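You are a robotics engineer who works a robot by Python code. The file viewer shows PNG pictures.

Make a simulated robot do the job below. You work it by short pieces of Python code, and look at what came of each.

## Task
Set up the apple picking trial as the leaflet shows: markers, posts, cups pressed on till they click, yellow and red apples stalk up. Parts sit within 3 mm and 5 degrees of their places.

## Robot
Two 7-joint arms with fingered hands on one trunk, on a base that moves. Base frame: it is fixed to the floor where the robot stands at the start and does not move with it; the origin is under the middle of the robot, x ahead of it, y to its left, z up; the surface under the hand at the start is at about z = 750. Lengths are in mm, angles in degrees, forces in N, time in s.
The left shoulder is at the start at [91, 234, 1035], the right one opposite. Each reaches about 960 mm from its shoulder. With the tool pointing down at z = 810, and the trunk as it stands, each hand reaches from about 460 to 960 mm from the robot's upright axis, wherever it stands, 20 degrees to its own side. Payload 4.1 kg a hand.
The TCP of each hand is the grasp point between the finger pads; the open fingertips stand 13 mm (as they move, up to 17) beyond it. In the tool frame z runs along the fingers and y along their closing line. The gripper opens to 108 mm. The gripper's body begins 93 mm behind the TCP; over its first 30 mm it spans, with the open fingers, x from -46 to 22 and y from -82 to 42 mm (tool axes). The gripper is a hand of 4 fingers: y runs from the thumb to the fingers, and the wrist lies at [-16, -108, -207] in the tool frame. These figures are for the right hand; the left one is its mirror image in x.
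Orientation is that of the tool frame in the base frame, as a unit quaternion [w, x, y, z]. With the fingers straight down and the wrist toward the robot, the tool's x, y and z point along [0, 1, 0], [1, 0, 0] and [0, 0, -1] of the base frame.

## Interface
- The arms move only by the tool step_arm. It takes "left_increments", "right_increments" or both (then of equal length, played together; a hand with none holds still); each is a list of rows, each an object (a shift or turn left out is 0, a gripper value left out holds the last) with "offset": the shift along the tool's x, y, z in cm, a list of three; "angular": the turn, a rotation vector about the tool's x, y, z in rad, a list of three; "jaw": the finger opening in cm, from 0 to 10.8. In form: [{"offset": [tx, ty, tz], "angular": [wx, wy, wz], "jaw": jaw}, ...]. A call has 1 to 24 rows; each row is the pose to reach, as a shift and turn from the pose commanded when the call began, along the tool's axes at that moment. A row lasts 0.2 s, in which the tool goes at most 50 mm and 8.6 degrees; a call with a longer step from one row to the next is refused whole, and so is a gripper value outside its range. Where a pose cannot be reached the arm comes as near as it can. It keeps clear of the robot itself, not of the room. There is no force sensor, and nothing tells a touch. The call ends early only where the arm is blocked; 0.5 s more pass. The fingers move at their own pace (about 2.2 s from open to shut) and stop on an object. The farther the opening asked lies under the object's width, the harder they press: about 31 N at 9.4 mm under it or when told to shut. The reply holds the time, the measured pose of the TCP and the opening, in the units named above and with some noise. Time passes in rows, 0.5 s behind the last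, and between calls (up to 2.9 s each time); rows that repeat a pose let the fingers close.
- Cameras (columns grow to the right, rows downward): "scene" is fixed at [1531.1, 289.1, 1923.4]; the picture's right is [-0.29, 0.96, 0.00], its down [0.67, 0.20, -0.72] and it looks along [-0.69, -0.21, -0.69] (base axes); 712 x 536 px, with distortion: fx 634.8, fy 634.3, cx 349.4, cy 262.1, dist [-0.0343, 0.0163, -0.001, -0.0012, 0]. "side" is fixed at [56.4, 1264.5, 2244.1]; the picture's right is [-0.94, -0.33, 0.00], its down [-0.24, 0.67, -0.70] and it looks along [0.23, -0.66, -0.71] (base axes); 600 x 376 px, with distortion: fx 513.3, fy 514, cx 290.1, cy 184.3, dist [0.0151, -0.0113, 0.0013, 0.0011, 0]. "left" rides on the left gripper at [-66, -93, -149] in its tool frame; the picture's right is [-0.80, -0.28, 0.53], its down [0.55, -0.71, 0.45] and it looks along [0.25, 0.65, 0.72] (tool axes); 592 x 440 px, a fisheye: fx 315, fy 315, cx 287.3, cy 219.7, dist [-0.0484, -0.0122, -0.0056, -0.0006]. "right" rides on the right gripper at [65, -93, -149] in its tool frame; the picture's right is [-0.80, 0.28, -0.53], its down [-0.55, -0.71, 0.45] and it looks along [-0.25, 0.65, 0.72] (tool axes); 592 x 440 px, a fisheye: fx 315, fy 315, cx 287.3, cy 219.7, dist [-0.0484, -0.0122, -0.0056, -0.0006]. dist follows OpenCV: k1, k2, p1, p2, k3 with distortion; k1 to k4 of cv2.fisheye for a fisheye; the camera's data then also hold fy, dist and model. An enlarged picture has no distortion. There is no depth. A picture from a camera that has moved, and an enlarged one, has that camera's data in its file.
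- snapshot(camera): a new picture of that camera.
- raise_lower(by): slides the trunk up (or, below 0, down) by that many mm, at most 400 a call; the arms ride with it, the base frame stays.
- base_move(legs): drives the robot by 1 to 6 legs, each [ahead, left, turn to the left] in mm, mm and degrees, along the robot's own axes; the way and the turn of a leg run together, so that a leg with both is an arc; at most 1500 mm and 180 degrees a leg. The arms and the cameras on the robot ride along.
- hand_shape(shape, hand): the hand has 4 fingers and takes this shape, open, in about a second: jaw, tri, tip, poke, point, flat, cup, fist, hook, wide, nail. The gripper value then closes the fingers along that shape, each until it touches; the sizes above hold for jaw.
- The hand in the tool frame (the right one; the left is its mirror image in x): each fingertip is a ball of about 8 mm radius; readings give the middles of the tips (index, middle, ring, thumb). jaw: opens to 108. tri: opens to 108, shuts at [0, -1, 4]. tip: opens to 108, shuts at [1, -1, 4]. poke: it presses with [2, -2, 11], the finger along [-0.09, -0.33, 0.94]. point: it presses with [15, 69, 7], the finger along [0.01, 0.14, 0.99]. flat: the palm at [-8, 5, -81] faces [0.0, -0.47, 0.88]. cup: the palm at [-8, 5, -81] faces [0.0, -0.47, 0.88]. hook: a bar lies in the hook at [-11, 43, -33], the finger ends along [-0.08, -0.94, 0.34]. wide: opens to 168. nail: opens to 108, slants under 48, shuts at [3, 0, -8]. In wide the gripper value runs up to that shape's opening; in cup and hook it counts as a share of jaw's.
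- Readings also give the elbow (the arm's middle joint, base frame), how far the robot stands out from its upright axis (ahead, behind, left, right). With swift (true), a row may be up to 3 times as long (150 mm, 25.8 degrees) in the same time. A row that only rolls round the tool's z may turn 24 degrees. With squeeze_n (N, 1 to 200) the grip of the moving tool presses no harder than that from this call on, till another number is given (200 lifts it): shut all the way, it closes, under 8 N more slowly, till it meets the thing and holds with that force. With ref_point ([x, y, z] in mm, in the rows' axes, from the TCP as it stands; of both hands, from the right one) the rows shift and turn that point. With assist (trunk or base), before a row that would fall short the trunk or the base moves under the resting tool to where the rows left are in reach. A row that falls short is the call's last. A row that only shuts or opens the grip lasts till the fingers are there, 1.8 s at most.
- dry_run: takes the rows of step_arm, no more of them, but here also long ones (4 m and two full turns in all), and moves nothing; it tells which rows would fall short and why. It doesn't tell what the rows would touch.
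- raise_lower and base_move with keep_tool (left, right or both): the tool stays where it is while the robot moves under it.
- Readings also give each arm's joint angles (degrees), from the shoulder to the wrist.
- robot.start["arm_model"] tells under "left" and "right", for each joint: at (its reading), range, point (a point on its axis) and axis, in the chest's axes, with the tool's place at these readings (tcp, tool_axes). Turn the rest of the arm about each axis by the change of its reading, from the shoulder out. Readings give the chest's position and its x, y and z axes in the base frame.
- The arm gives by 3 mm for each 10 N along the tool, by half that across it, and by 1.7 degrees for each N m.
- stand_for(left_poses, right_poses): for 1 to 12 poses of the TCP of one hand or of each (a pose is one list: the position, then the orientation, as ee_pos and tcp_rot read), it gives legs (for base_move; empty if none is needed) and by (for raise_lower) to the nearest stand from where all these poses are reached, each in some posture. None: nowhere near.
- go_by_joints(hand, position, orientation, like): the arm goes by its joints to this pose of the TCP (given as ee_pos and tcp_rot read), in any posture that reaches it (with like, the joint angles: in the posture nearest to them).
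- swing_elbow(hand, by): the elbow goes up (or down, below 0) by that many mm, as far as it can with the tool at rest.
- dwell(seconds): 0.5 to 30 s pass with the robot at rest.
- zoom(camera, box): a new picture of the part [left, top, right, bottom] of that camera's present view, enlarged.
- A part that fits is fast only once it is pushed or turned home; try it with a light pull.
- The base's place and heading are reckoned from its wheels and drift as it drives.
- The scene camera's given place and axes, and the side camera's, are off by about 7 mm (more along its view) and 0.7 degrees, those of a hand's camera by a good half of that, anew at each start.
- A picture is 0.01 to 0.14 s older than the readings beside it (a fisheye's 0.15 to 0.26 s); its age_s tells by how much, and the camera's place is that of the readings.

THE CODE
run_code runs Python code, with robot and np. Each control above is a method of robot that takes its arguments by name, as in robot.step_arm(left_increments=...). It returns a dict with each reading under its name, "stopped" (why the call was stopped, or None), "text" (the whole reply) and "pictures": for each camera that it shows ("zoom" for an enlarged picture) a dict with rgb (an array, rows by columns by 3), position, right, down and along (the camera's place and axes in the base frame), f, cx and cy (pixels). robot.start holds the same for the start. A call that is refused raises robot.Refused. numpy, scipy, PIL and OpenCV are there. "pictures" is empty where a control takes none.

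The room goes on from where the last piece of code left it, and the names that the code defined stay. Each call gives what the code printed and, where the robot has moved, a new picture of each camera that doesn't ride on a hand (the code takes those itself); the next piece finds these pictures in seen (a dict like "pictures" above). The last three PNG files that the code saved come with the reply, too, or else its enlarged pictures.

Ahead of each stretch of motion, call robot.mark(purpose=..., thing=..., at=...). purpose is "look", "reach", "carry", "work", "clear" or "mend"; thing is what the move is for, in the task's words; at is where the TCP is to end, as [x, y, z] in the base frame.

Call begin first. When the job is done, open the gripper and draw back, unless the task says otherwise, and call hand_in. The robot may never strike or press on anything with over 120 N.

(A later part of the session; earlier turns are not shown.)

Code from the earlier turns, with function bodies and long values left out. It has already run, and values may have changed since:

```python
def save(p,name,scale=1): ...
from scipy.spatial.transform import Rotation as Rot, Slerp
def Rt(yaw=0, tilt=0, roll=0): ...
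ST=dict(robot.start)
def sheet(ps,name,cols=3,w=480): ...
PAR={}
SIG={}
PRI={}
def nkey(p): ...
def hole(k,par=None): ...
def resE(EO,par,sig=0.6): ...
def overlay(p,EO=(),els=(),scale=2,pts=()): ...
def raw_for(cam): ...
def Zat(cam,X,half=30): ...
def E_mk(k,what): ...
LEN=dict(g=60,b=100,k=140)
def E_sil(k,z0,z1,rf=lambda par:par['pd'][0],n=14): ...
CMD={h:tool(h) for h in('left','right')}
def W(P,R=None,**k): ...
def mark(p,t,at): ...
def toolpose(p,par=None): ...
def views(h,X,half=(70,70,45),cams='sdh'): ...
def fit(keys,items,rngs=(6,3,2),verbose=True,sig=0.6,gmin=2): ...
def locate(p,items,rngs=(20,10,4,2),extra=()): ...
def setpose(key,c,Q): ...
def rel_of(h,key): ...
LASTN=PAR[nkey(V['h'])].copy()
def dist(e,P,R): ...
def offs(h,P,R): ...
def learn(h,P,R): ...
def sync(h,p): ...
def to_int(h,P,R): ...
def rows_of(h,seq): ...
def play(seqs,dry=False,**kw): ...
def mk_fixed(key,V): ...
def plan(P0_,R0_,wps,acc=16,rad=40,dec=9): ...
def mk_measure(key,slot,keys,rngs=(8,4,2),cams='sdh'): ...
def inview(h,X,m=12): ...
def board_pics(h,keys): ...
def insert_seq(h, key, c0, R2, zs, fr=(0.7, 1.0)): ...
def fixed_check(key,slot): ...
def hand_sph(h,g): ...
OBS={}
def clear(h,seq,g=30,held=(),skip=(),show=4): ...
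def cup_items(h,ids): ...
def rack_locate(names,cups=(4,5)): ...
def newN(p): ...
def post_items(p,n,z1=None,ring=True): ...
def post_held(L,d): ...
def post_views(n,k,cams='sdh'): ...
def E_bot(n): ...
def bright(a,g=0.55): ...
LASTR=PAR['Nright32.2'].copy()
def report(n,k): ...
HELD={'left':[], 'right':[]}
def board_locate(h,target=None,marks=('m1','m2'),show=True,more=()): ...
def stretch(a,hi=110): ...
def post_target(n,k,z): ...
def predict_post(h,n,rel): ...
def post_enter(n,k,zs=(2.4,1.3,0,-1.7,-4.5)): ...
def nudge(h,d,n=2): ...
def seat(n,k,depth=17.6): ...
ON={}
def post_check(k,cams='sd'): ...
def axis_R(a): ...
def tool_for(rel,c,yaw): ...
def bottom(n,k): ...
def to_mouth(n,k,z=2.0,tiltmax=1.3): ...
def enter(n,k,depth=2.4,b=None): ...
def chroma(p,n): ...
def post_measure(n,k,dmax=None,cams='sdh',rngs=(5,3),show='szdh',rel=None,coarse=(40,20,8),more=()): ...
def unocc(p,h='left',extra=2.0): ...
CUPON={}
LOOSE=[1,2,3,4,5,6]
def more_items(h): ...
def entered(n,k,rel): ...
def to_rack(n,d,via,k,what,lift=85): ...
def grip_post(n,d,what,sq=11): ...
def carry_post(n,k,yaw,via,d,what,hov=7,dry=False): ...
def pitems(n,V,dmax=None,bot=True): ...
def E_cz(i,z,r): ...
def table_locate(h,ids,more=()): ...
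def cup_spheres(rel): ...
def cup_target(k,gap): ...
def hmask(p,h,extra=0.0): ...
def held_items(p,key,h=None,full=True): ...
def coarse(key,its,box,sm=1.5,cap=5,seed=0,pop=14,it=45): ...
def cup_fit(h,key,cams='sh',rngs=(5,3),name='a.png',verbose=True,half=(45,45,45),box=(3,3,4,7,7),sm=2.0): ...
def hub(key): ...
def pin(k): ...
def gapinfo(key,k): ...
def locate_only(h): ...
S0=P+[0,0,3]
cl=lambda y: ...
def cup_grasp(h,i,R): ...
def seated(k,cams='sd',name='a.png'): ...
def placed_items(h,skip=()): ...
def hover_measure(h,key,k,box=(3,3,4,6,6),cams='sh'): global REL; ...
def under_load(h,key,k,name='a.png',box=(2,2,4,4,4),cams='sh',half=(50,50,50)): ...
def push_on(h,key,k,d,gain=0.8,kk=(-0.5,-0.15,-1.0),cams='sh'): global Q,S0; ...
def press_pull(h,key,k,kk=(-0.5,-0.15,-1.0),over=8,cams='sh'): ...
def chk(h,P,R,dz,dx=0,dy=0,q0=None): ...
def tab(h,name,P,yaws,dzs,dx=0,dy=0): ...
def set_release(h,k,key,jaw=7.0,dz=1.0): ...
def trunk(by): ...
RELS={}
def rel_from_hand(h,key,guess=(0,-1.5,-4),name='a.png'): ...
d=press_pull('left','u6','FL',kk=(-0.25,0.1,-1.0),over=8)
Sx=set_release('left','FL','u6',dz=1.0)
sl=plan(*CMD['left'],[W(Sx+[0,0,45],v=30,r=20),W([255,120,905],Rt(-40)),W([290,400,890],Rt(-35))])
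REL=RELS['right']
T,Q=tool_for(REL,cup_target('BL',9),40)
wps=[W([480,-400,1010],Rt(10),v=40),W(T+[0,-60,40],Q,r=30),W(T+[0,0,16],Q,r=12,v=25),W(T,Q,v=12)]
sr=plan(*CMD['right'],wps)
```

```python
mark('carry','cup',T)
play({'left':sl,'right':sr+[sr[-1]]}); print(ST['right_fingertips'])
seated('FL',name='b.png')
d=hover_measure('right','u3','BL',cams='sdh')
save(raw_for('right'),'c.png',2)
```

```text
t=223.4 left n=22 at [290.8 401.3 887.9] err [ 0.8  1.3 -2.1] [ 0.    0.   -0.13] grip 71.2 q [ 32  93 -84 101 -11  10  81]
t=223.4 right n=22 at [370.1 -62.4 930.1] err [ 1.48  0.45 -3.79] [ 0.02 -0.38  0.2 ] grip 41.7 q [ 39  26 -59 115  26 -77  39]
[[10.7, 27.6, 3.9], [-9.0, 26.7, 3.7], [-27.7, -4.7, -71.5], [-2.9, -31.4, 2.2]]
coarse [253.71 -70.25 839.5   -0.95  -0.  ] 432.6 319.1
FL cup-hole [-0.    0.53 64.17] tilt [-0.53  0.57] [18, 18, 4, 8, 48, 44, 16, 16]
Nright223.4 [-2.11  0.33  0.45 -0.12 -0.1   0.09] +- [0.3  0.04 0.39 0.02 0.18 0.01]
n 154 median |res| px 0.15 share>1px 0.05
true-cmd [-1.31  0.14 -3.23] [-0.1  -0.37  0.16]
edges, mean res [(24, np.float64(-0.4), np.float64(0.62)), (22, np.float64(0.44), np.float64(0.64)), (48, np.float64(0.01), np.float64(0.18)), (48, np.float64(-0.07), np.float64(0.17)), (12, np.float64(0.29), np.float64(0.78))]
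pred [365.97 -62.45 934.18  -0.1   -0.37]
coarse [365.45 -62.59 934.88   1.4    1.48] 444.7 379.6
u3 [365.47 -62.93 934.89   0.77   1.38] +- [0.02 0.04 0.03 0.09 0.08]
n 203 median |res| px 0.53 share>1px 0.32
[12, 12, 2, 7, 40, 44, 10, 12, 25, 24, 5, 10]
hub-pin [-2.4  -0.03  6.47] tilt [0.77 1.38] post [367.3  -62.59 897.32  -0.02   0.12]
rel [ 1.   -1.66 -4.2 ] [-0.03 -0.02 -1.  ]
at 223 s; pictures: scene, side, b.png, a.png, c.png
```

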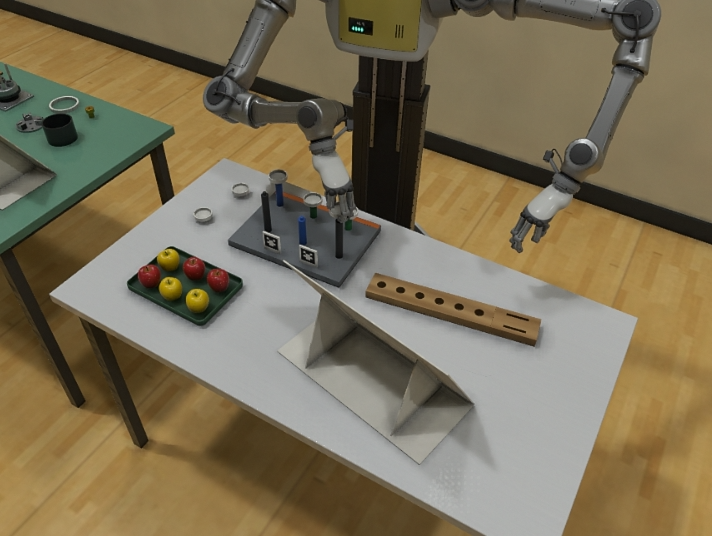

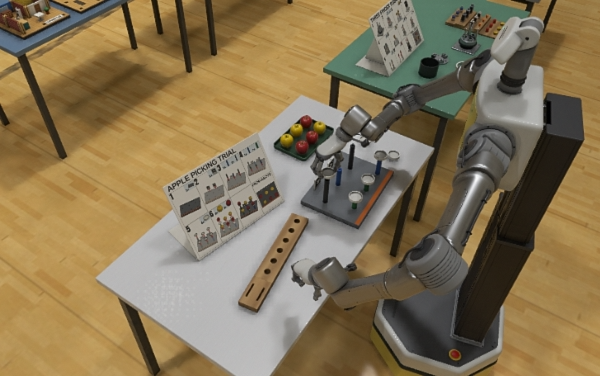

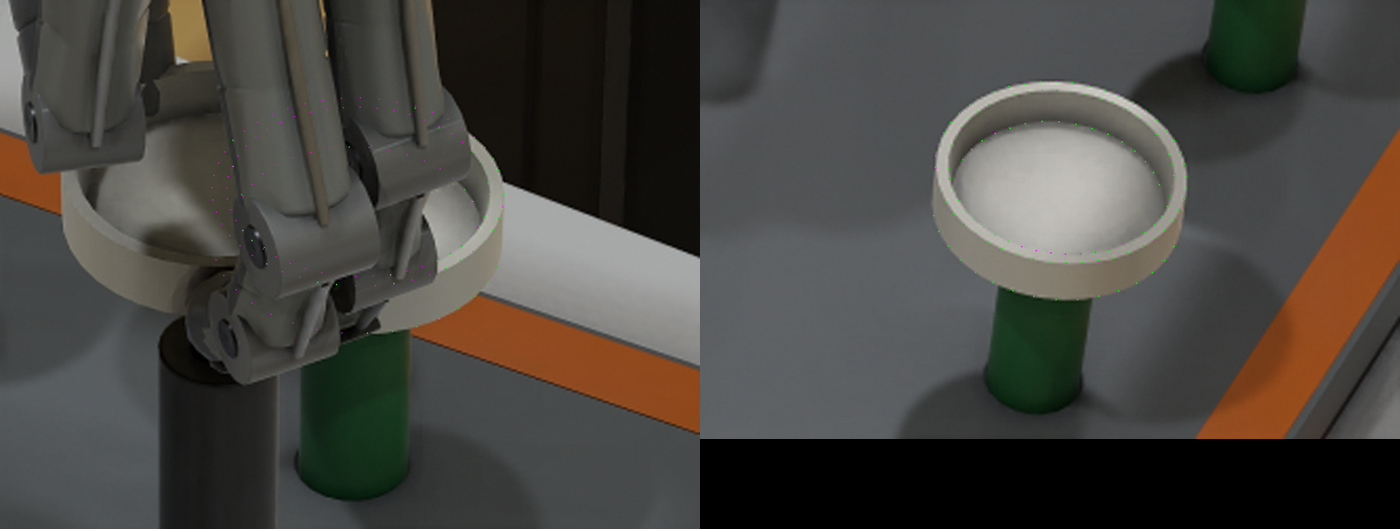

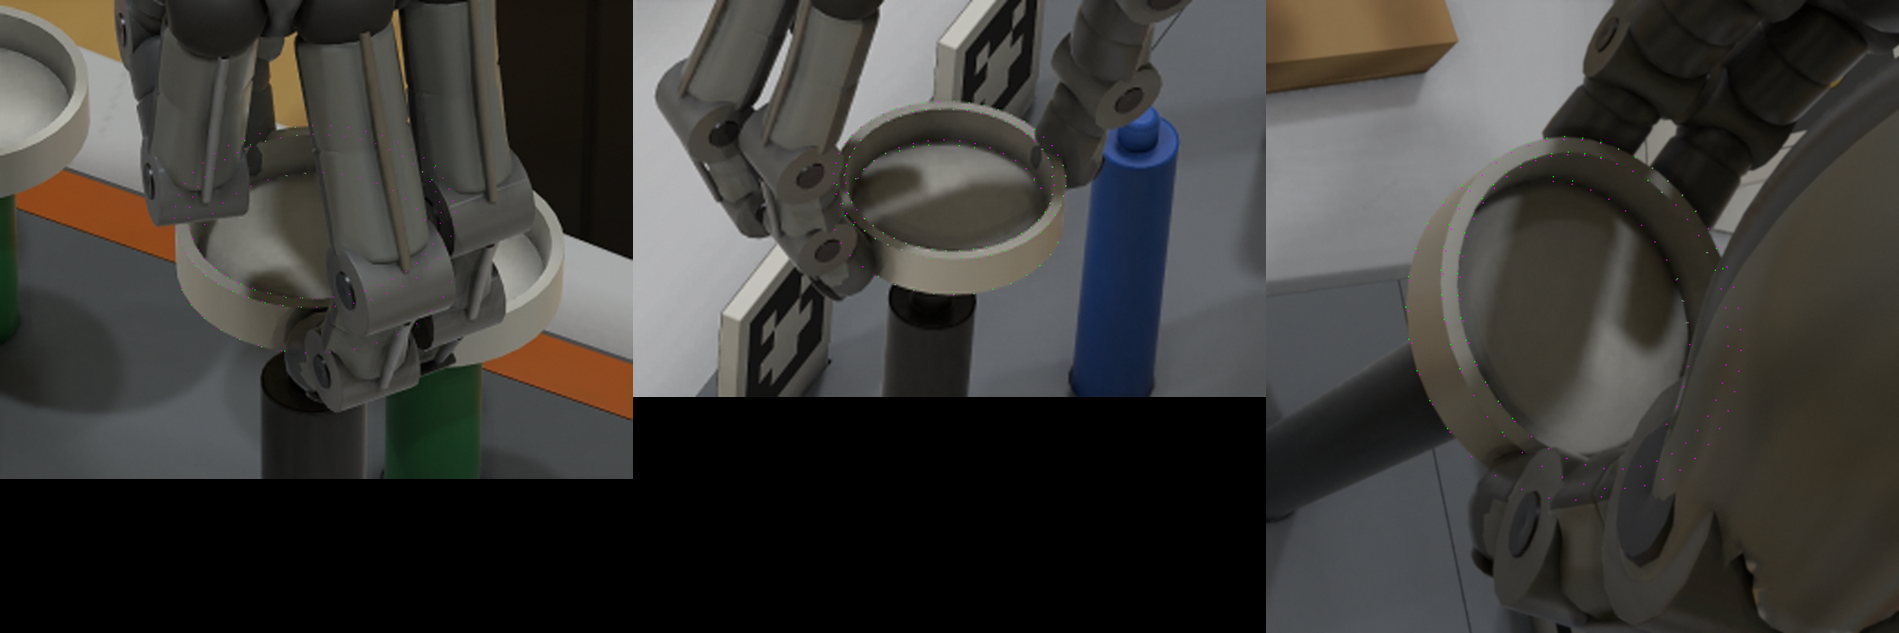

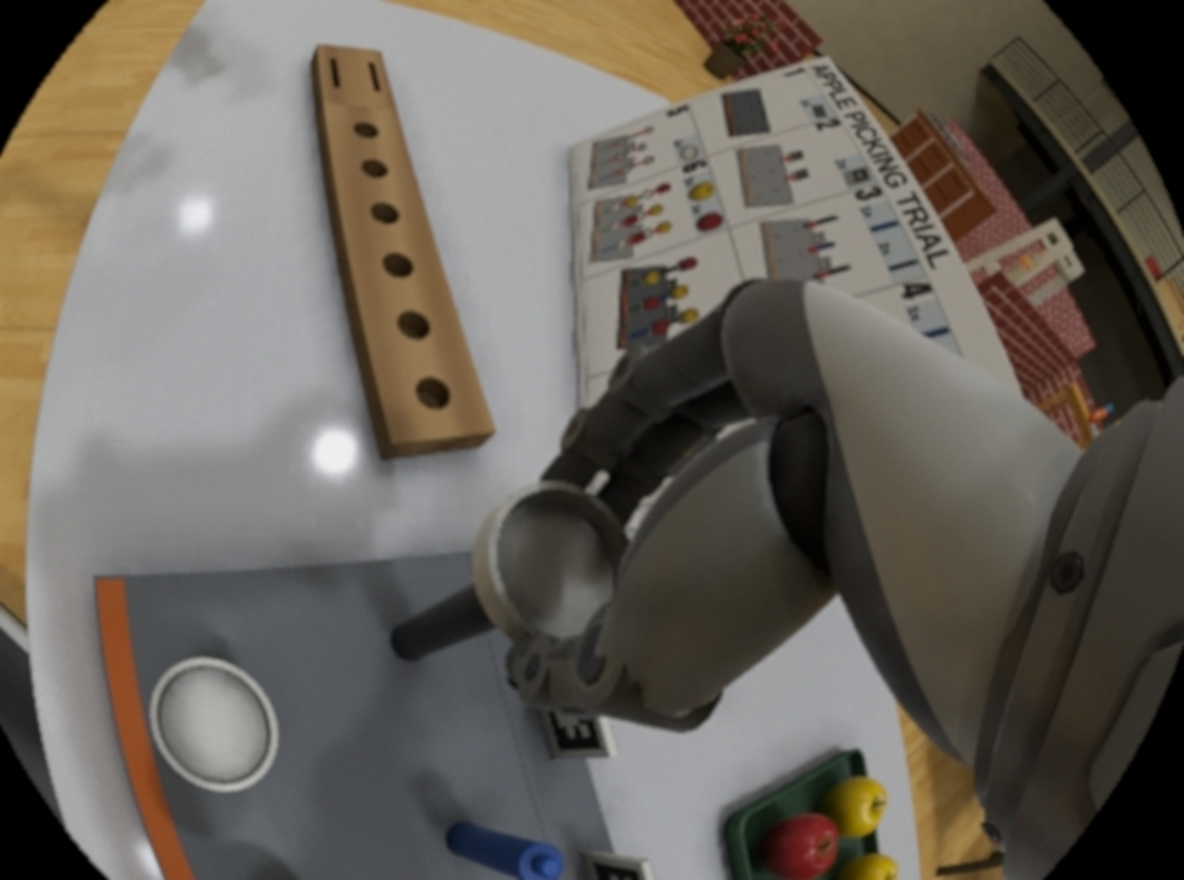

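```python
def landmarks(h):
    its=more_items(h)
    for m in('m1','m2'):
        c=PAR[m][:3]-[0,0,25]
        if inview(h,c,20): its.append((Zat(h,c,38),E_mk(m,'pat'),1))
    for k,n in ON.items():
        if k not in CUPON and inview(h,hole(k),15):
            p=Zat(h,[hole(k),hole(k)+[0,0,50]],22); its.append((p,E_sil(n,-(LEN[n[0]]-21),-(LEN[n[0]]-65 if n[0]!='g' else 12)),0))
    return its
def joint(h,key,k,cams='sdh',rngs=(6,3,2),name='a.png',do_sync=True):
    global REL
    its=landmarks(h); p=its[0][0]; newN(p); nk=nkey(p); SIG[nk]=np.array([5,5,5,.7,.7,.7]); m=unocc(p,h,3); its=[(a[0],a[1],a[2],m) for a in its]; n0=len(its)
    V=views(h,PAR[key][:3]-[0,0,5],(45,45,45),cams)
    for j in V: its+=held_items(V[j],key,h)
    PRI[key]=PAR[key].copy(); EO=fit([key,nk],its,rngs,gmin=1.5); print([(len(m['idx']),float(resE([m],PAR,1).mean().round(1))) for m in EO if len(m['idx'])])
    sheet([overlay(V[j],EO) for j in V],name,len(V),1900//len(V) if len(V)>2 else 900)
    if do_sync: (LASTN if h=='left' else LASTR)[:]=PAR[nk]; sync(h,p); REL=rel_of(h,key); print('rel',REL[0],REL[1][:,2])
    return gapinfo(key,k)
d=joint('right','u3','BL')
```

```text
u3 [365.54 -62.91 934.94   0.55   1.57] +- [0.02 0.03 0.03 0.07 0.07]
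Nright223.4 [-1.82 -0.    0.37  0.06  0.06  0.07] +- [0.03 0.03 0.07 0.02 0.02 0.01]
n 404 median |res| px 0.24 share>1px 0.13
[(22, 0.4), (48, -0.1), (48, -0.2), (12, -0.0), (22, -0.5), (25, 0.1), (28, -0.8), (12, 0.1), (11, -0.2), (2, 1.2), (7, -0.2), (41, -0.1), (45, -0.1), (4, -0.5), (12, 0.2), (26, 0.2), (24, -0.2), (5, 0.1), (10, 0.3)]
true-cmd [ 0.29 -0.33 -0.08] [ 0.18  0.16 -0.01]
rel [ 1.44 -1.61 -4.33] [-0.03 -0.01 -1.  ]
hub-pin [-2.41 -0.1   6.53] tilt [0.55 1.57] post [367.3  -62.59 897.32  -0.02   0.12]
at 223 s; pictures: a.png
```

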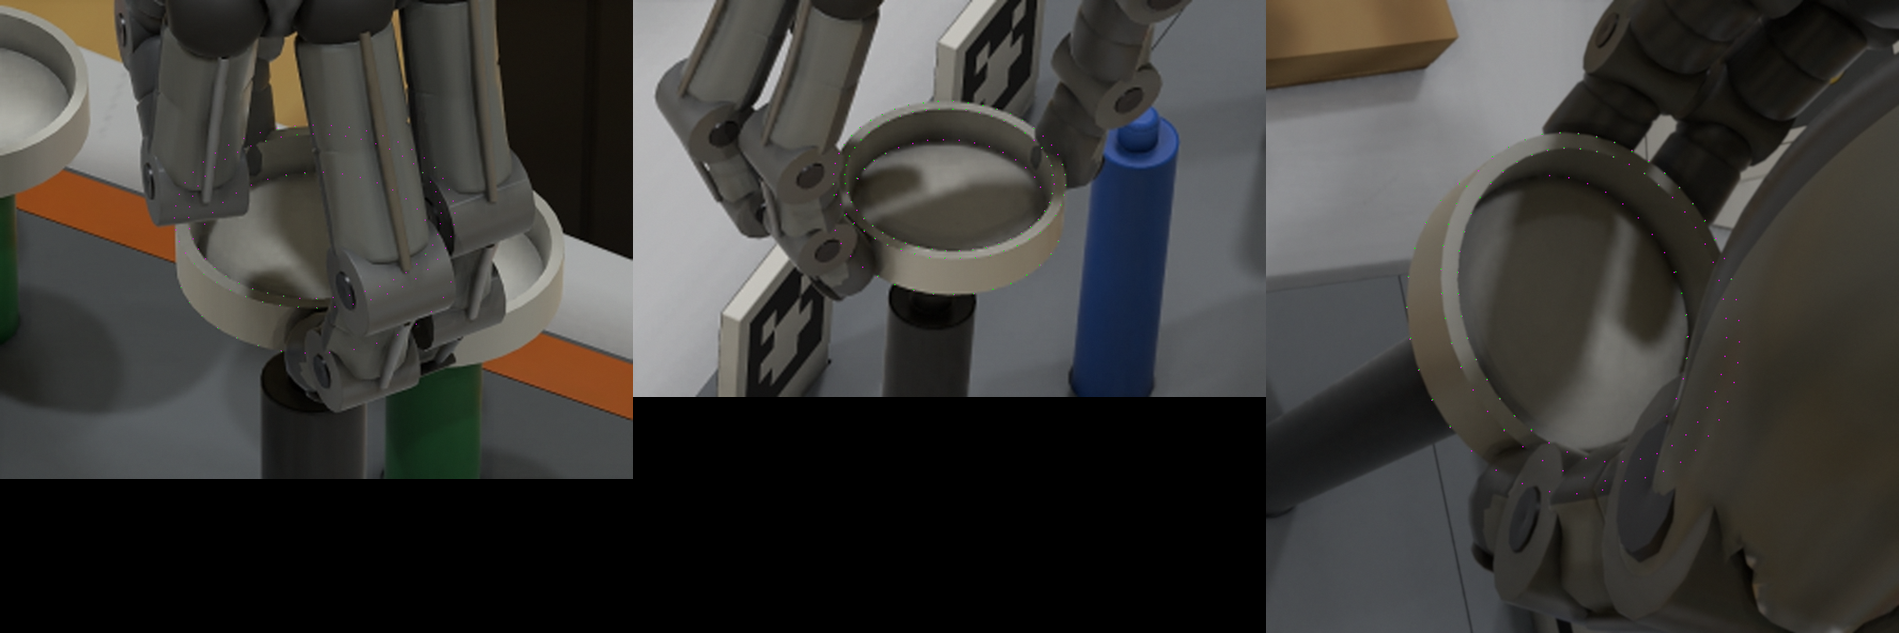

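```python
def align(h,key,k,d,gap=2.2,cams='sdh'):
    dd=np.r_[-d[:2]*0.95,-(d[2]-gap)]; P,Q=CMD[h]; mark('carry','cup',P+dd)
    play({h:[(P+dd*[.8,.8,.5],Q,None),(P+dd,Q,None),(P+dd,Q,None)]})
    p=raw_for(h); newN(p); PAR[nkey(p)]=(LASTN if h=='left' else LASTR).copy(); Pt,R_=toolpose(p)
    Pt,R_=locate_only(h); setpose(key,Pt+R_@REL[0],R_@REL[1]); cup_fit(h,key,cams=cams,box=(2,2,2,2,2),verbose=False)
    return joint(h,key,k,cams)
def locate_only(h):
    its=landmarks(h); p=its[0][0]; newN(p); L=LASTN if h=='left' else LASTR; PAR[nkey(p)]=L.copy(); mk_=unocc(p,h,4)
    EO=locate(p,[(it[0],it[1],it[2],mk_) for it in its],(20,10,5,3)); P,R=toolpose(p); print('true-cmd',P-CMD[h][0],np.degrees(Rot.from_matrix(R@CMD[h][1].T).as_rotvec())); return P,R
d=align('right','u3','BL',d)
if np.hypot(*d[:2])<1.1: d=push_on('right','u3','BL',d,kk=(-0.3,0,-1),cams='sdh')
```

```text
t=224.5 right n=3 at [370.5 -62.2 926.8] err [0.61 0.75 0.57] [-0.01 -0.06 -0.05] grip 41.7 q [ 38  26 -59 114  26 -76  38]
Nright224.5 [-1.45 -0.04  0.37 -0.03 -0.06 -0.01] +- [0.05 0.11 0.12 0.06 0.03 0.01]
n 199 median |res| px 0.25 share>1px 0.15
true-cmd [-0.49 -1.05 -0.15] [-0.02 -0.18 -0.03]
coarse [367.58 -63.67 930.01   1.25   0.98] 436.6 404.5
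[13, 11, 1, 7, 42, 44, 4, 12, 28, 27, 6, 10]
u3 [367.59 -63.65 930.02   0.47   1.47] +- [0.02 0.03 0.03 0.07 0.06]
Nright224.5 [-1.43  0.02  0.32 -0.06 -0.06 -0.  ] +- [0.03 0.04 0.04 0.02 0.02 0.01]
n 392 median |res| px 0.2 share>1px 0.08
[(21, 0.3), (48, -0.0), (48, -0.1), (11, -0.1), (22, -0.2), (24, -0.1), (25, -0.6), (12, 0.4), (11, -0.1), (2, -0.2), (7, 0.2), (37, 0.1), (43, -0.1), (5, -0.2), (12, 0.0), (27, 0.1), (23, -0.1), (4, -0.3), (10, 0.2)]
true-cmd [-0.46 -0.99 -0.21] [-0.04 -0.17 -0.03]
rel [ 1.39 -1.32 -3.96] [-0.03 -0.01 -1.  ]
hub-pin [-0.31 -0.87  1.61] tilt [0.47 1.47] post [367.3  -62.59 897.32  -0.02   0.12]
t=226.2 right n=6 at [372.5 -60.2 919. ] err [3.57 3.04 5.08] [ 0.09 -0.04 -0.07] grip 41.6 q [ 38  26 -59 113  25 -75  38]
Nright226.2 [-1.89  0.25  0.13 -0.03 -0.41 -0.13] +- [0.1  0.17 0.26 0.09 0.06 0.02]
n 172 median |res| px 0.22 share>1px 0.16
true-cmd [0.59 1.18 5.57] [ 0.15 -0.53 -0.11]
coarse [368.06 -61.7  923.45   1.16   0.48] 446.7 428.2
[6, 9, 2, 7, 44, 45, 7, 12, 27, 29, 5, 11]
hub-pin [ 0.76  1.1  -4.86] tilt [ 0.61 -0.01] post [367.3  -62.59 897.32  -0.02   0.12]
rel [ 1.15 -0.96 -4.06]
at 226 s; pictures: scene, side, a.png
```

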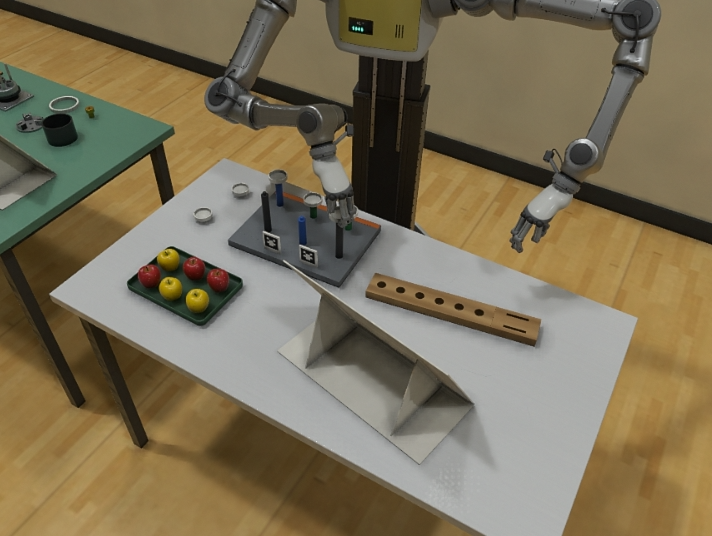

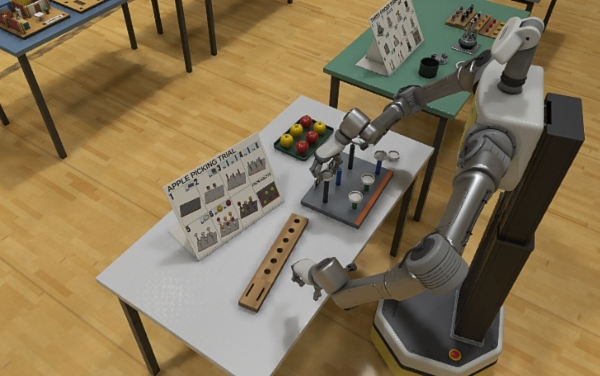

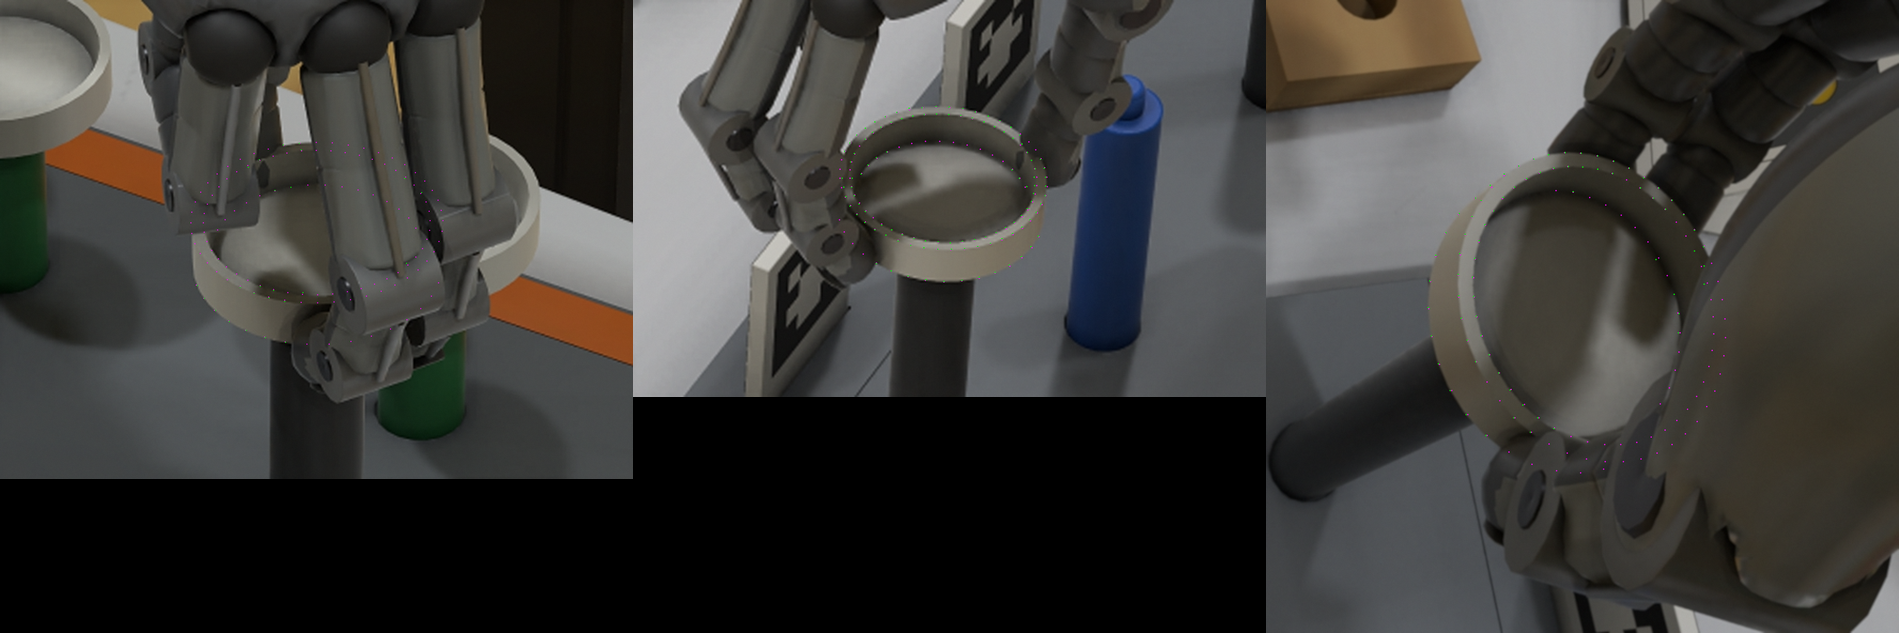

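```python
d=press_pull('right','u3','BL',kk=(-0.3,-0.25,-1.0),over=9,cams='sdh')
save(Zat('side',PAR['u3'][:3]-[0,0,22],30),'c.png',2)
```

```text
t=228.1 right n=7 at [373.1 -61.9 924.6] err [3.42 1.34 1.18] [0.03 0.11 0.08] grip 41.6 q [ 38  26 -59 114  26 -76  38]
[[10.7, 27.6, 3.9], [-9.0, 26.7, 3.7], [-27.7, -4.7, -71.5], [-2.9, -31.4, 2.2]]
Nright228.1 [ 0.11  0.44 -2.08  0.18  1.09  0.21] +- [0.11 0.11 0.2  0.06 0.07 0.02]
n 169 median |res| px 0.2 share>1px 0.16
true-cmd [ 2.99  0.44 -1.22] [0.09 1.26 0.22]
coarse [369.38 -62.46 929.27   0.29   0.6 ] 421.0 336.3
[12, 10, 1, 7, 42, 45, 2, 12, 16, 20, 8, 10]
hub-pin [ 1.54 -0.11  0.78] tilt [-0.15  0.98] post [367.3  -62.59 897.32  -0.02   0.12]
rel [ 2.43 -2.79 -6.86]
at 228 s; pictures: scene, side, b.png, c.png
```

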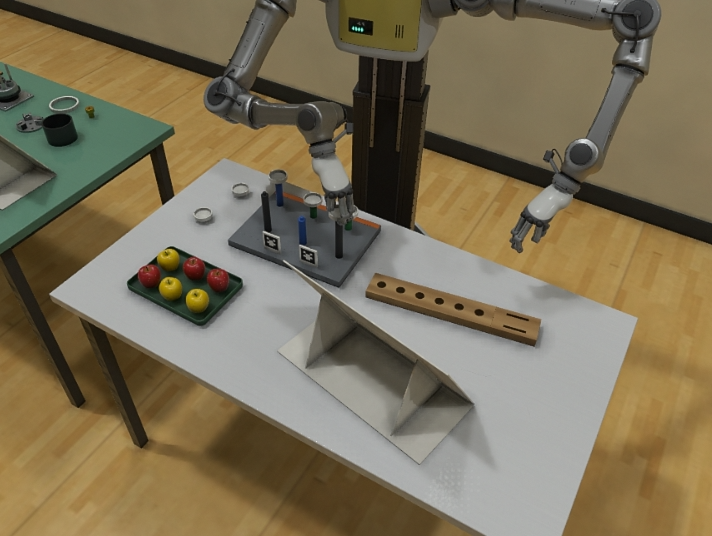

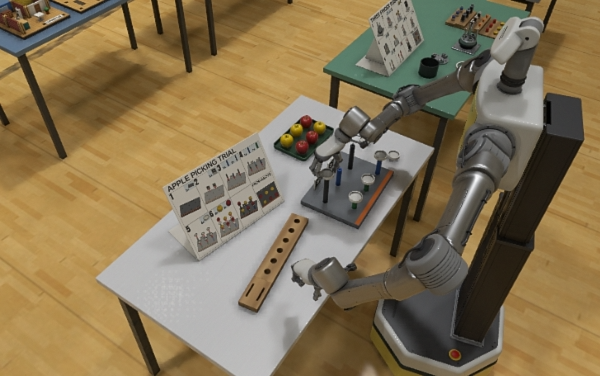

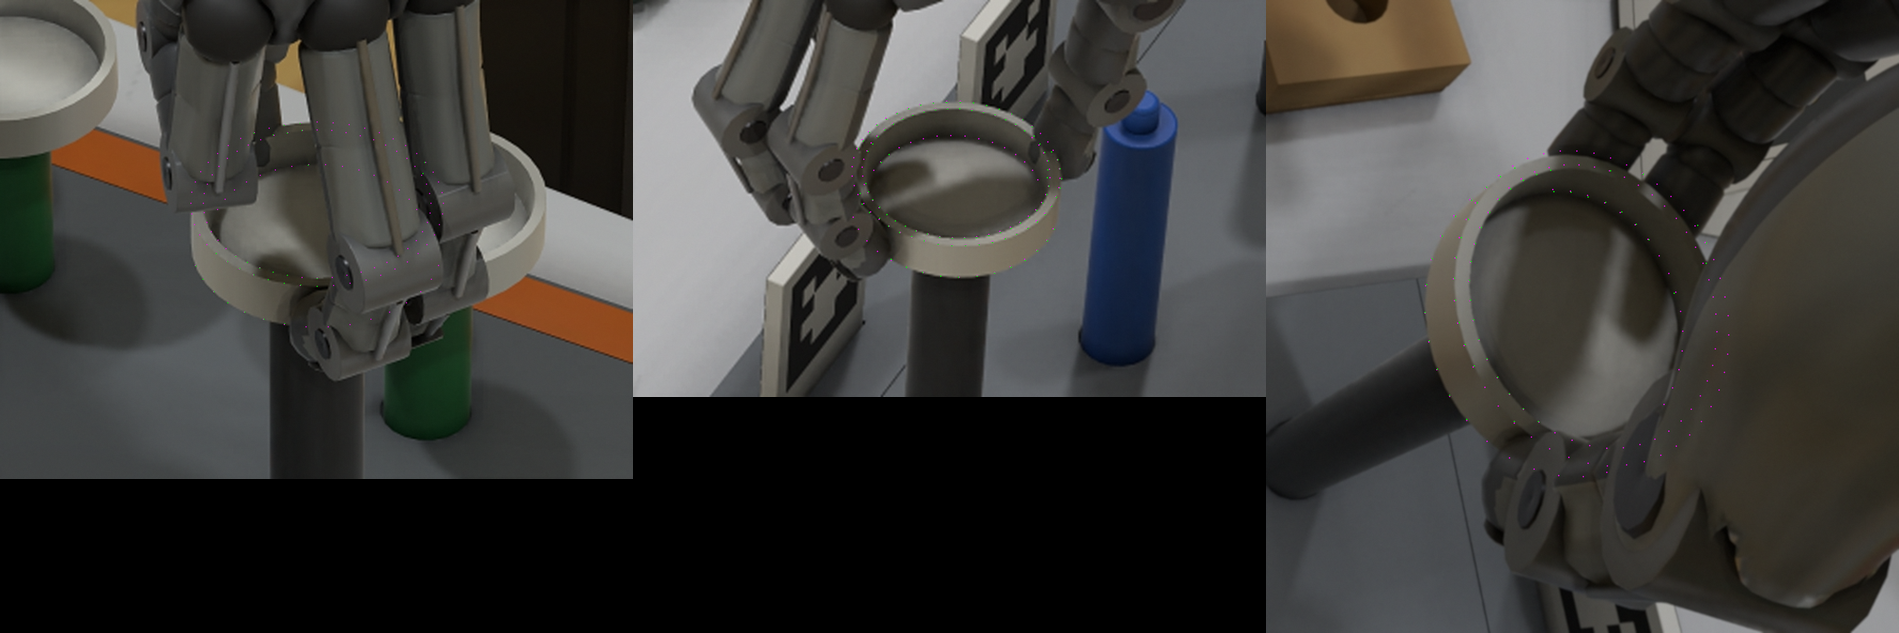

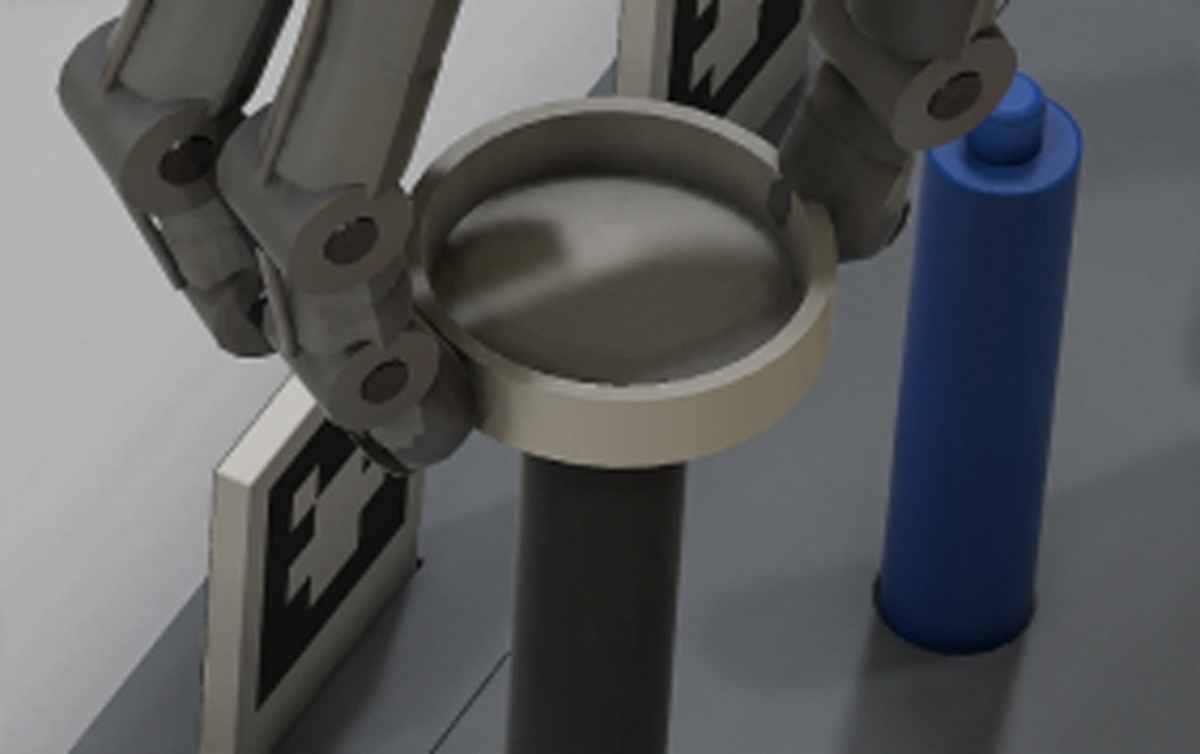

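```python
SKIP=set()
def landmarks(h):
    its=placed_items(h,skip=SKIP)+cup_items(h,[i for i in LOOSE if np.linalg.norm(PAR['c%d'%i]-CMD[h][0][:2])<330])
    for m in('m1','m2'):
        c=PAR[m][:3]-[0,0,25]
        if inview(h,c,20): its.append((Zat(h,c,38),E_mk(m,'pat'),1))
    for k,n in ON.items():
        if k not in CUPON and k not in SKIP and inview(h,hole(k),15):
            p=Zat(h,[hole(k),hole(k)+[0,0,50]],22); its.append((p,E_sil(n,-(LEN[n[0]]-21),-(LEN[n[0]]-65 if n[0]!='g' else 12)),0))
    return its
Sx=S0+[-1.2,-0.3,-1.2]; mark('work','cup',Sx)
play({'right':[(S0+[-.8,-.2,3],Q,None),(Sx,Q,None),(Sx,Q,None)]})
PAR['u3']=np.r_[hole('BL')[:2],920.5,0,0]; V,EO=cup_fit('right','u3',cams='sd',box=(3,3,4,3,3)); print(PAR['u3'][:3]-hole('BL'))
```

```text
t=229.2 right n=3 at [373.1 -62.1 916.6] err [4.62 1.44 1.38] [ 0.09 -0.04 -0.07] grip 41.6 q [ 38  26 -59 113  25 -75  38]
coarse [367.4  -61.58 920.77   0.31   0.89] 298.7 262.9
u3 [367.33 -62.02 920.69  -0.41   0.24] +- [0.03 0.05 0.04 0.1  0.11]
n 129 median |res| px 0.22 share>1px 0.12
[11, 8, 1, 7, 41, 45, 4, 12]
[ -0.18   0.92 145.64]
at 229 s; pictures: scene, side, a.png
```

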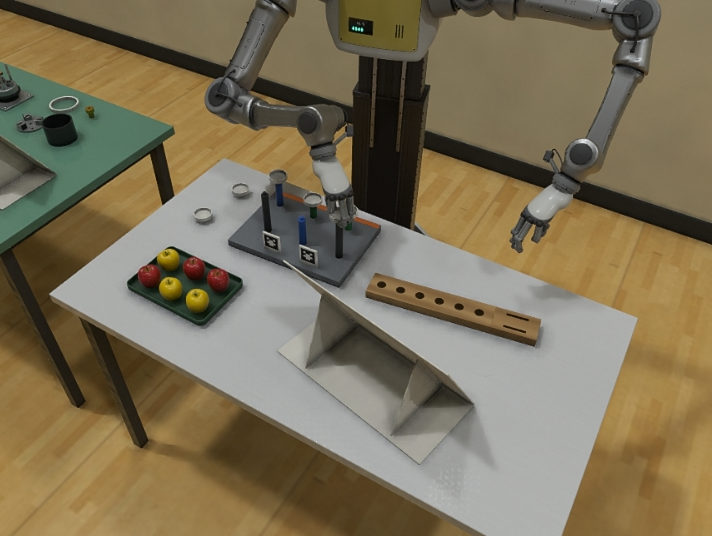

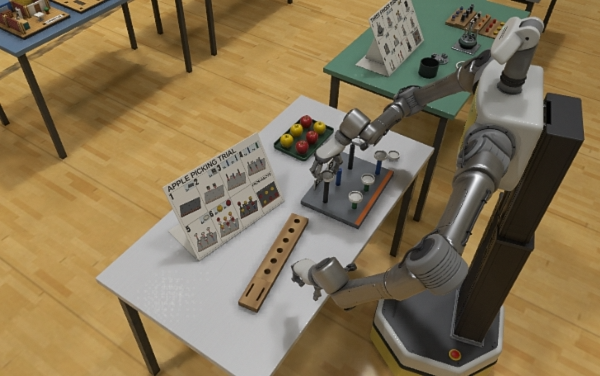

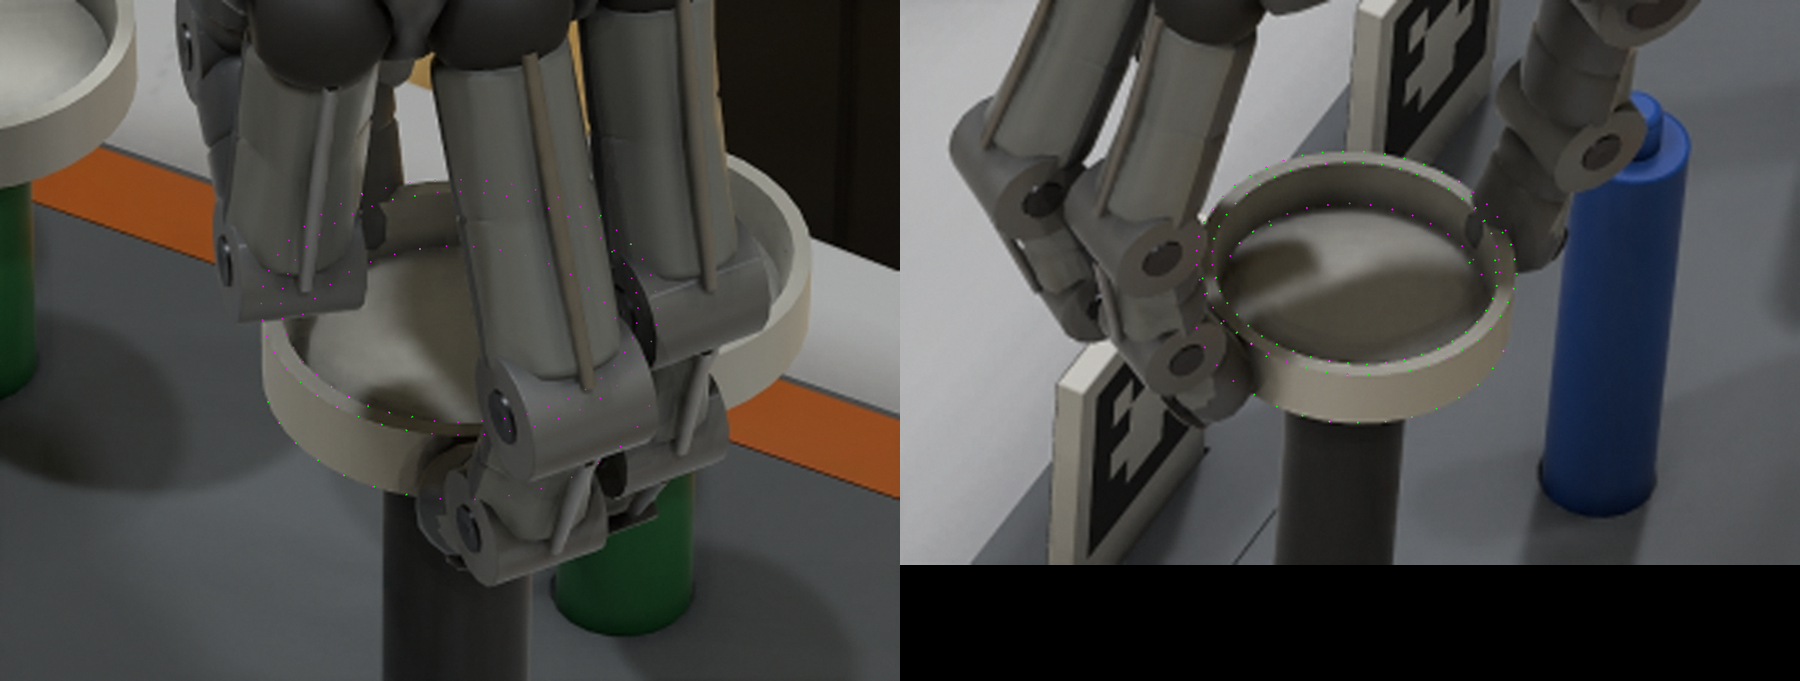

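```python
Sx=Sx+[-0.3,-0.4,-2.5]; mark('work','cup',Sx)
play({'right':[(Sx,Q,None),(Sx,Q,None)]})
V,EO=cup_fit('right','u3',cams='sd',box=(2,2,3,2,2)); print(PAR['u3'][:3]-hole('BL'))
```

```text
t=230.1 right n=2 at [370.9 -62.6 914.7] err [2.72 1.34 1.98] [ 0.09 -0.04 -0.07] grip 41.6 q [ 38  26 -59 113  25 -75  38]
coarse [367.02 -62.5  919.13   0.52   0.11] 292.3 232.0
u3 [367.09 -62.75 919.14  -0.15   0.19] +- [0.03 0.05 0.04 0.1  0.1 ]
n 130 median |res| px 0.21 share>1px 0.15
[10, 8, 2, 7, 41, 47, 3, 12]
[ -0.42   0.19 144.09]
at 230 s; pictures: scene, side, a.png
```

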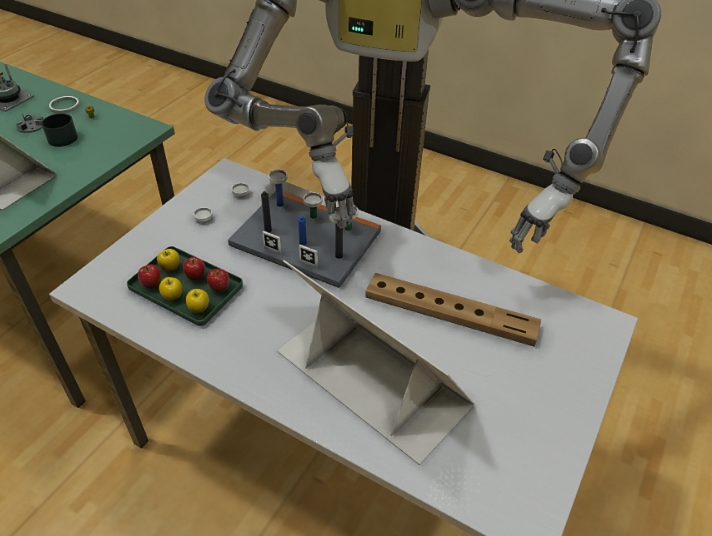

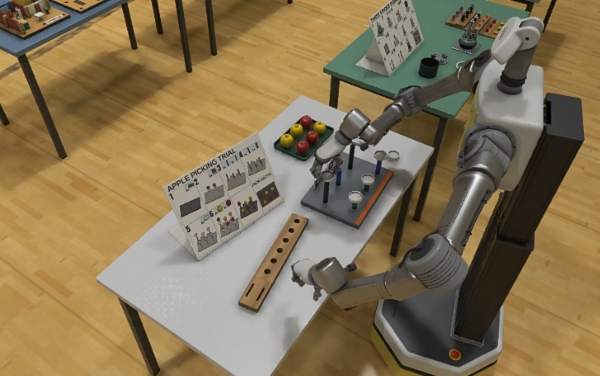

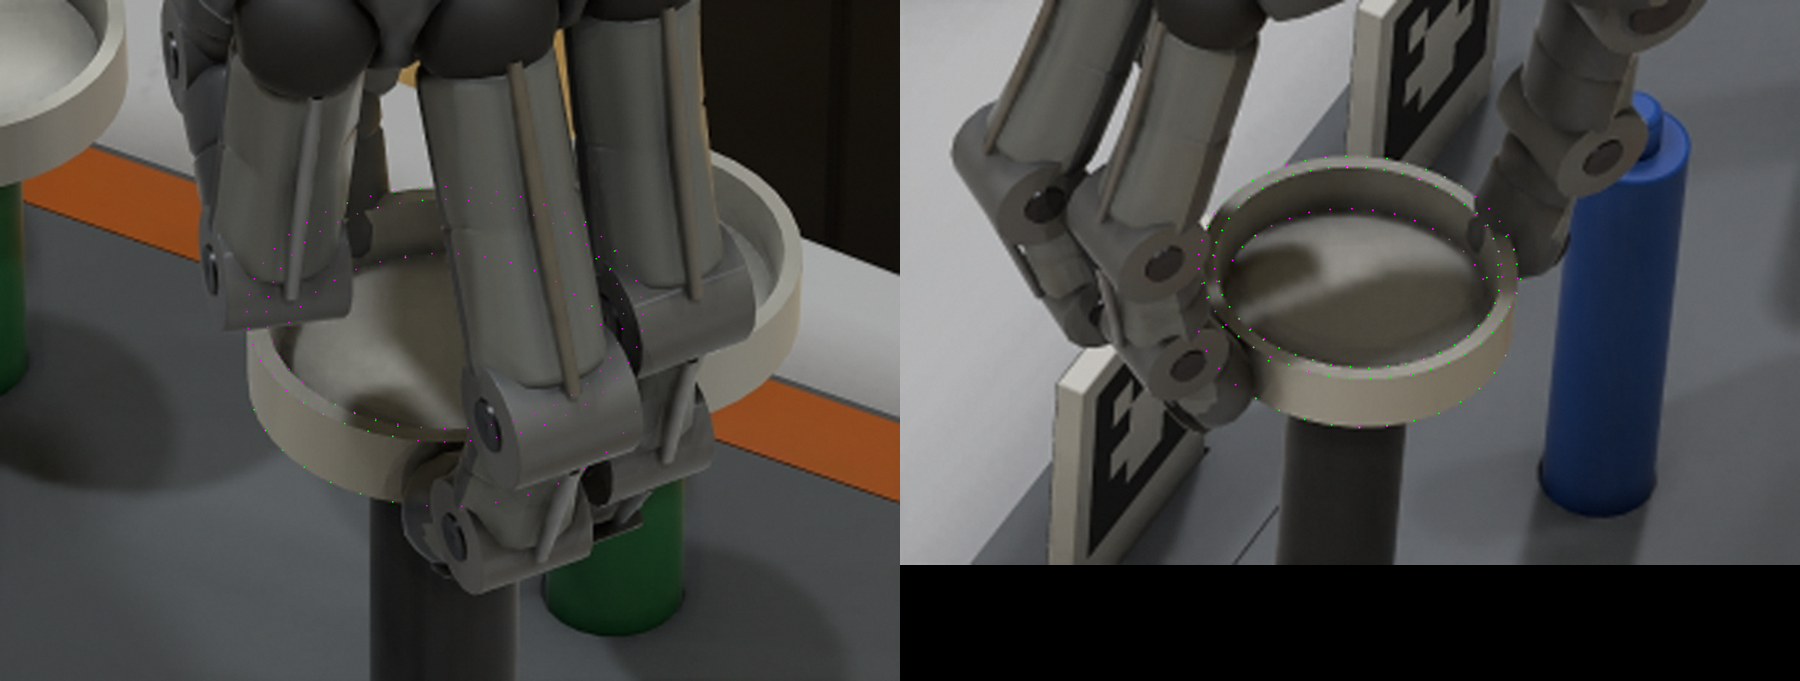

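```python
def release(h,k,key,jaw=7.0):
    P,Q=CMD[h]; mark('clear','cup',P+[0,0,40]); play({h:[(P,Q,jaw)]}); HELD[h]=[]
    CUPON[k]=key; OBS[k]=[(*hole(k)[:2],26,PAR[ON[k]][2]+23.5)]; return P
Sx=release('right','BL','u3')
Rc=Rt(40); G=cup_grasp('right',2,Rc)
wps=[W(Sx+[0,0,48],v=30,r=20),W([335,-400,960],Rc,r=60),W(G+[3,12,70],Rc,r=25),W(G+[0,0,26],Rc,v=25)]
seq=plan(*CMD['right'],wps); c=clear('right',seq,70,show=6); r=play({'right':seq+[(G,Rc,None)]},dry=True)
assert c>4 and 'every row is in reach' in r['text']
mark('reach','cup',G); play({'right':seq+[seq[-1]]})
seated('BL'); seated('FL',name='c.png')
table_locate('right',[2]+([1] if inview('right',np.r_[PAR['c1'],773],20) else []))
```

```text
t=231.5 right n=1 at [371.8 -62.  914.1] err [3.62 1.94 1.38] [ 0.03  0.11 -0.02] grip 67.6 q [ 37  26 -59 113  25 -75  38]
17 rows, clearance [('BL', (8.2, 15)), ('c2', (15.8, 15)), ('BR', (43.8, 15)), ('BM', (76.4, 15)), ('FL', (84.7, 15)), ('sL', (92.3, 5))]
18 rows; ['every row is in reach']
t=235.7 right n=18 at [ 312.2 -481.5  795.8] err [ 3.7   0.35 -0.5 ] [ 0.05  0.1  -0.05] grip 68.5 q [  6  67 -41 108  59 -30  -6]
coarse [367.02 -63.19 918.96   0.33   0.41] 560.6 494.4
BL cup-hole [ -0.28  -0.04 144.19] tilt [-0.05  0.2 ] [47, 48, 15, 16, 45, 48, 15, 16]
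coarse [253.8  -70.35 839.29  -1.     0.03] 495.1 340.0
FL cup-hole [-0.    0.49 64.1 ] tilt [-0.38  0.43] [32, 31, 11, 8, 48, 48, 14, 16]
Nright235.7 [-2.91 -0.45  0.91 -0.   -0.13 -0.03] +- [0.06 0.06 0.08 0.1  0.06 0.02]
n 111 median |res| px 0.17 share>1px 0.03
true-cmd [ 0.85 -1.19  0.18] [ 0.07 -0.16  0.09]
at 236 s; pictures: scene, side, a.png, c.png, b.png
```

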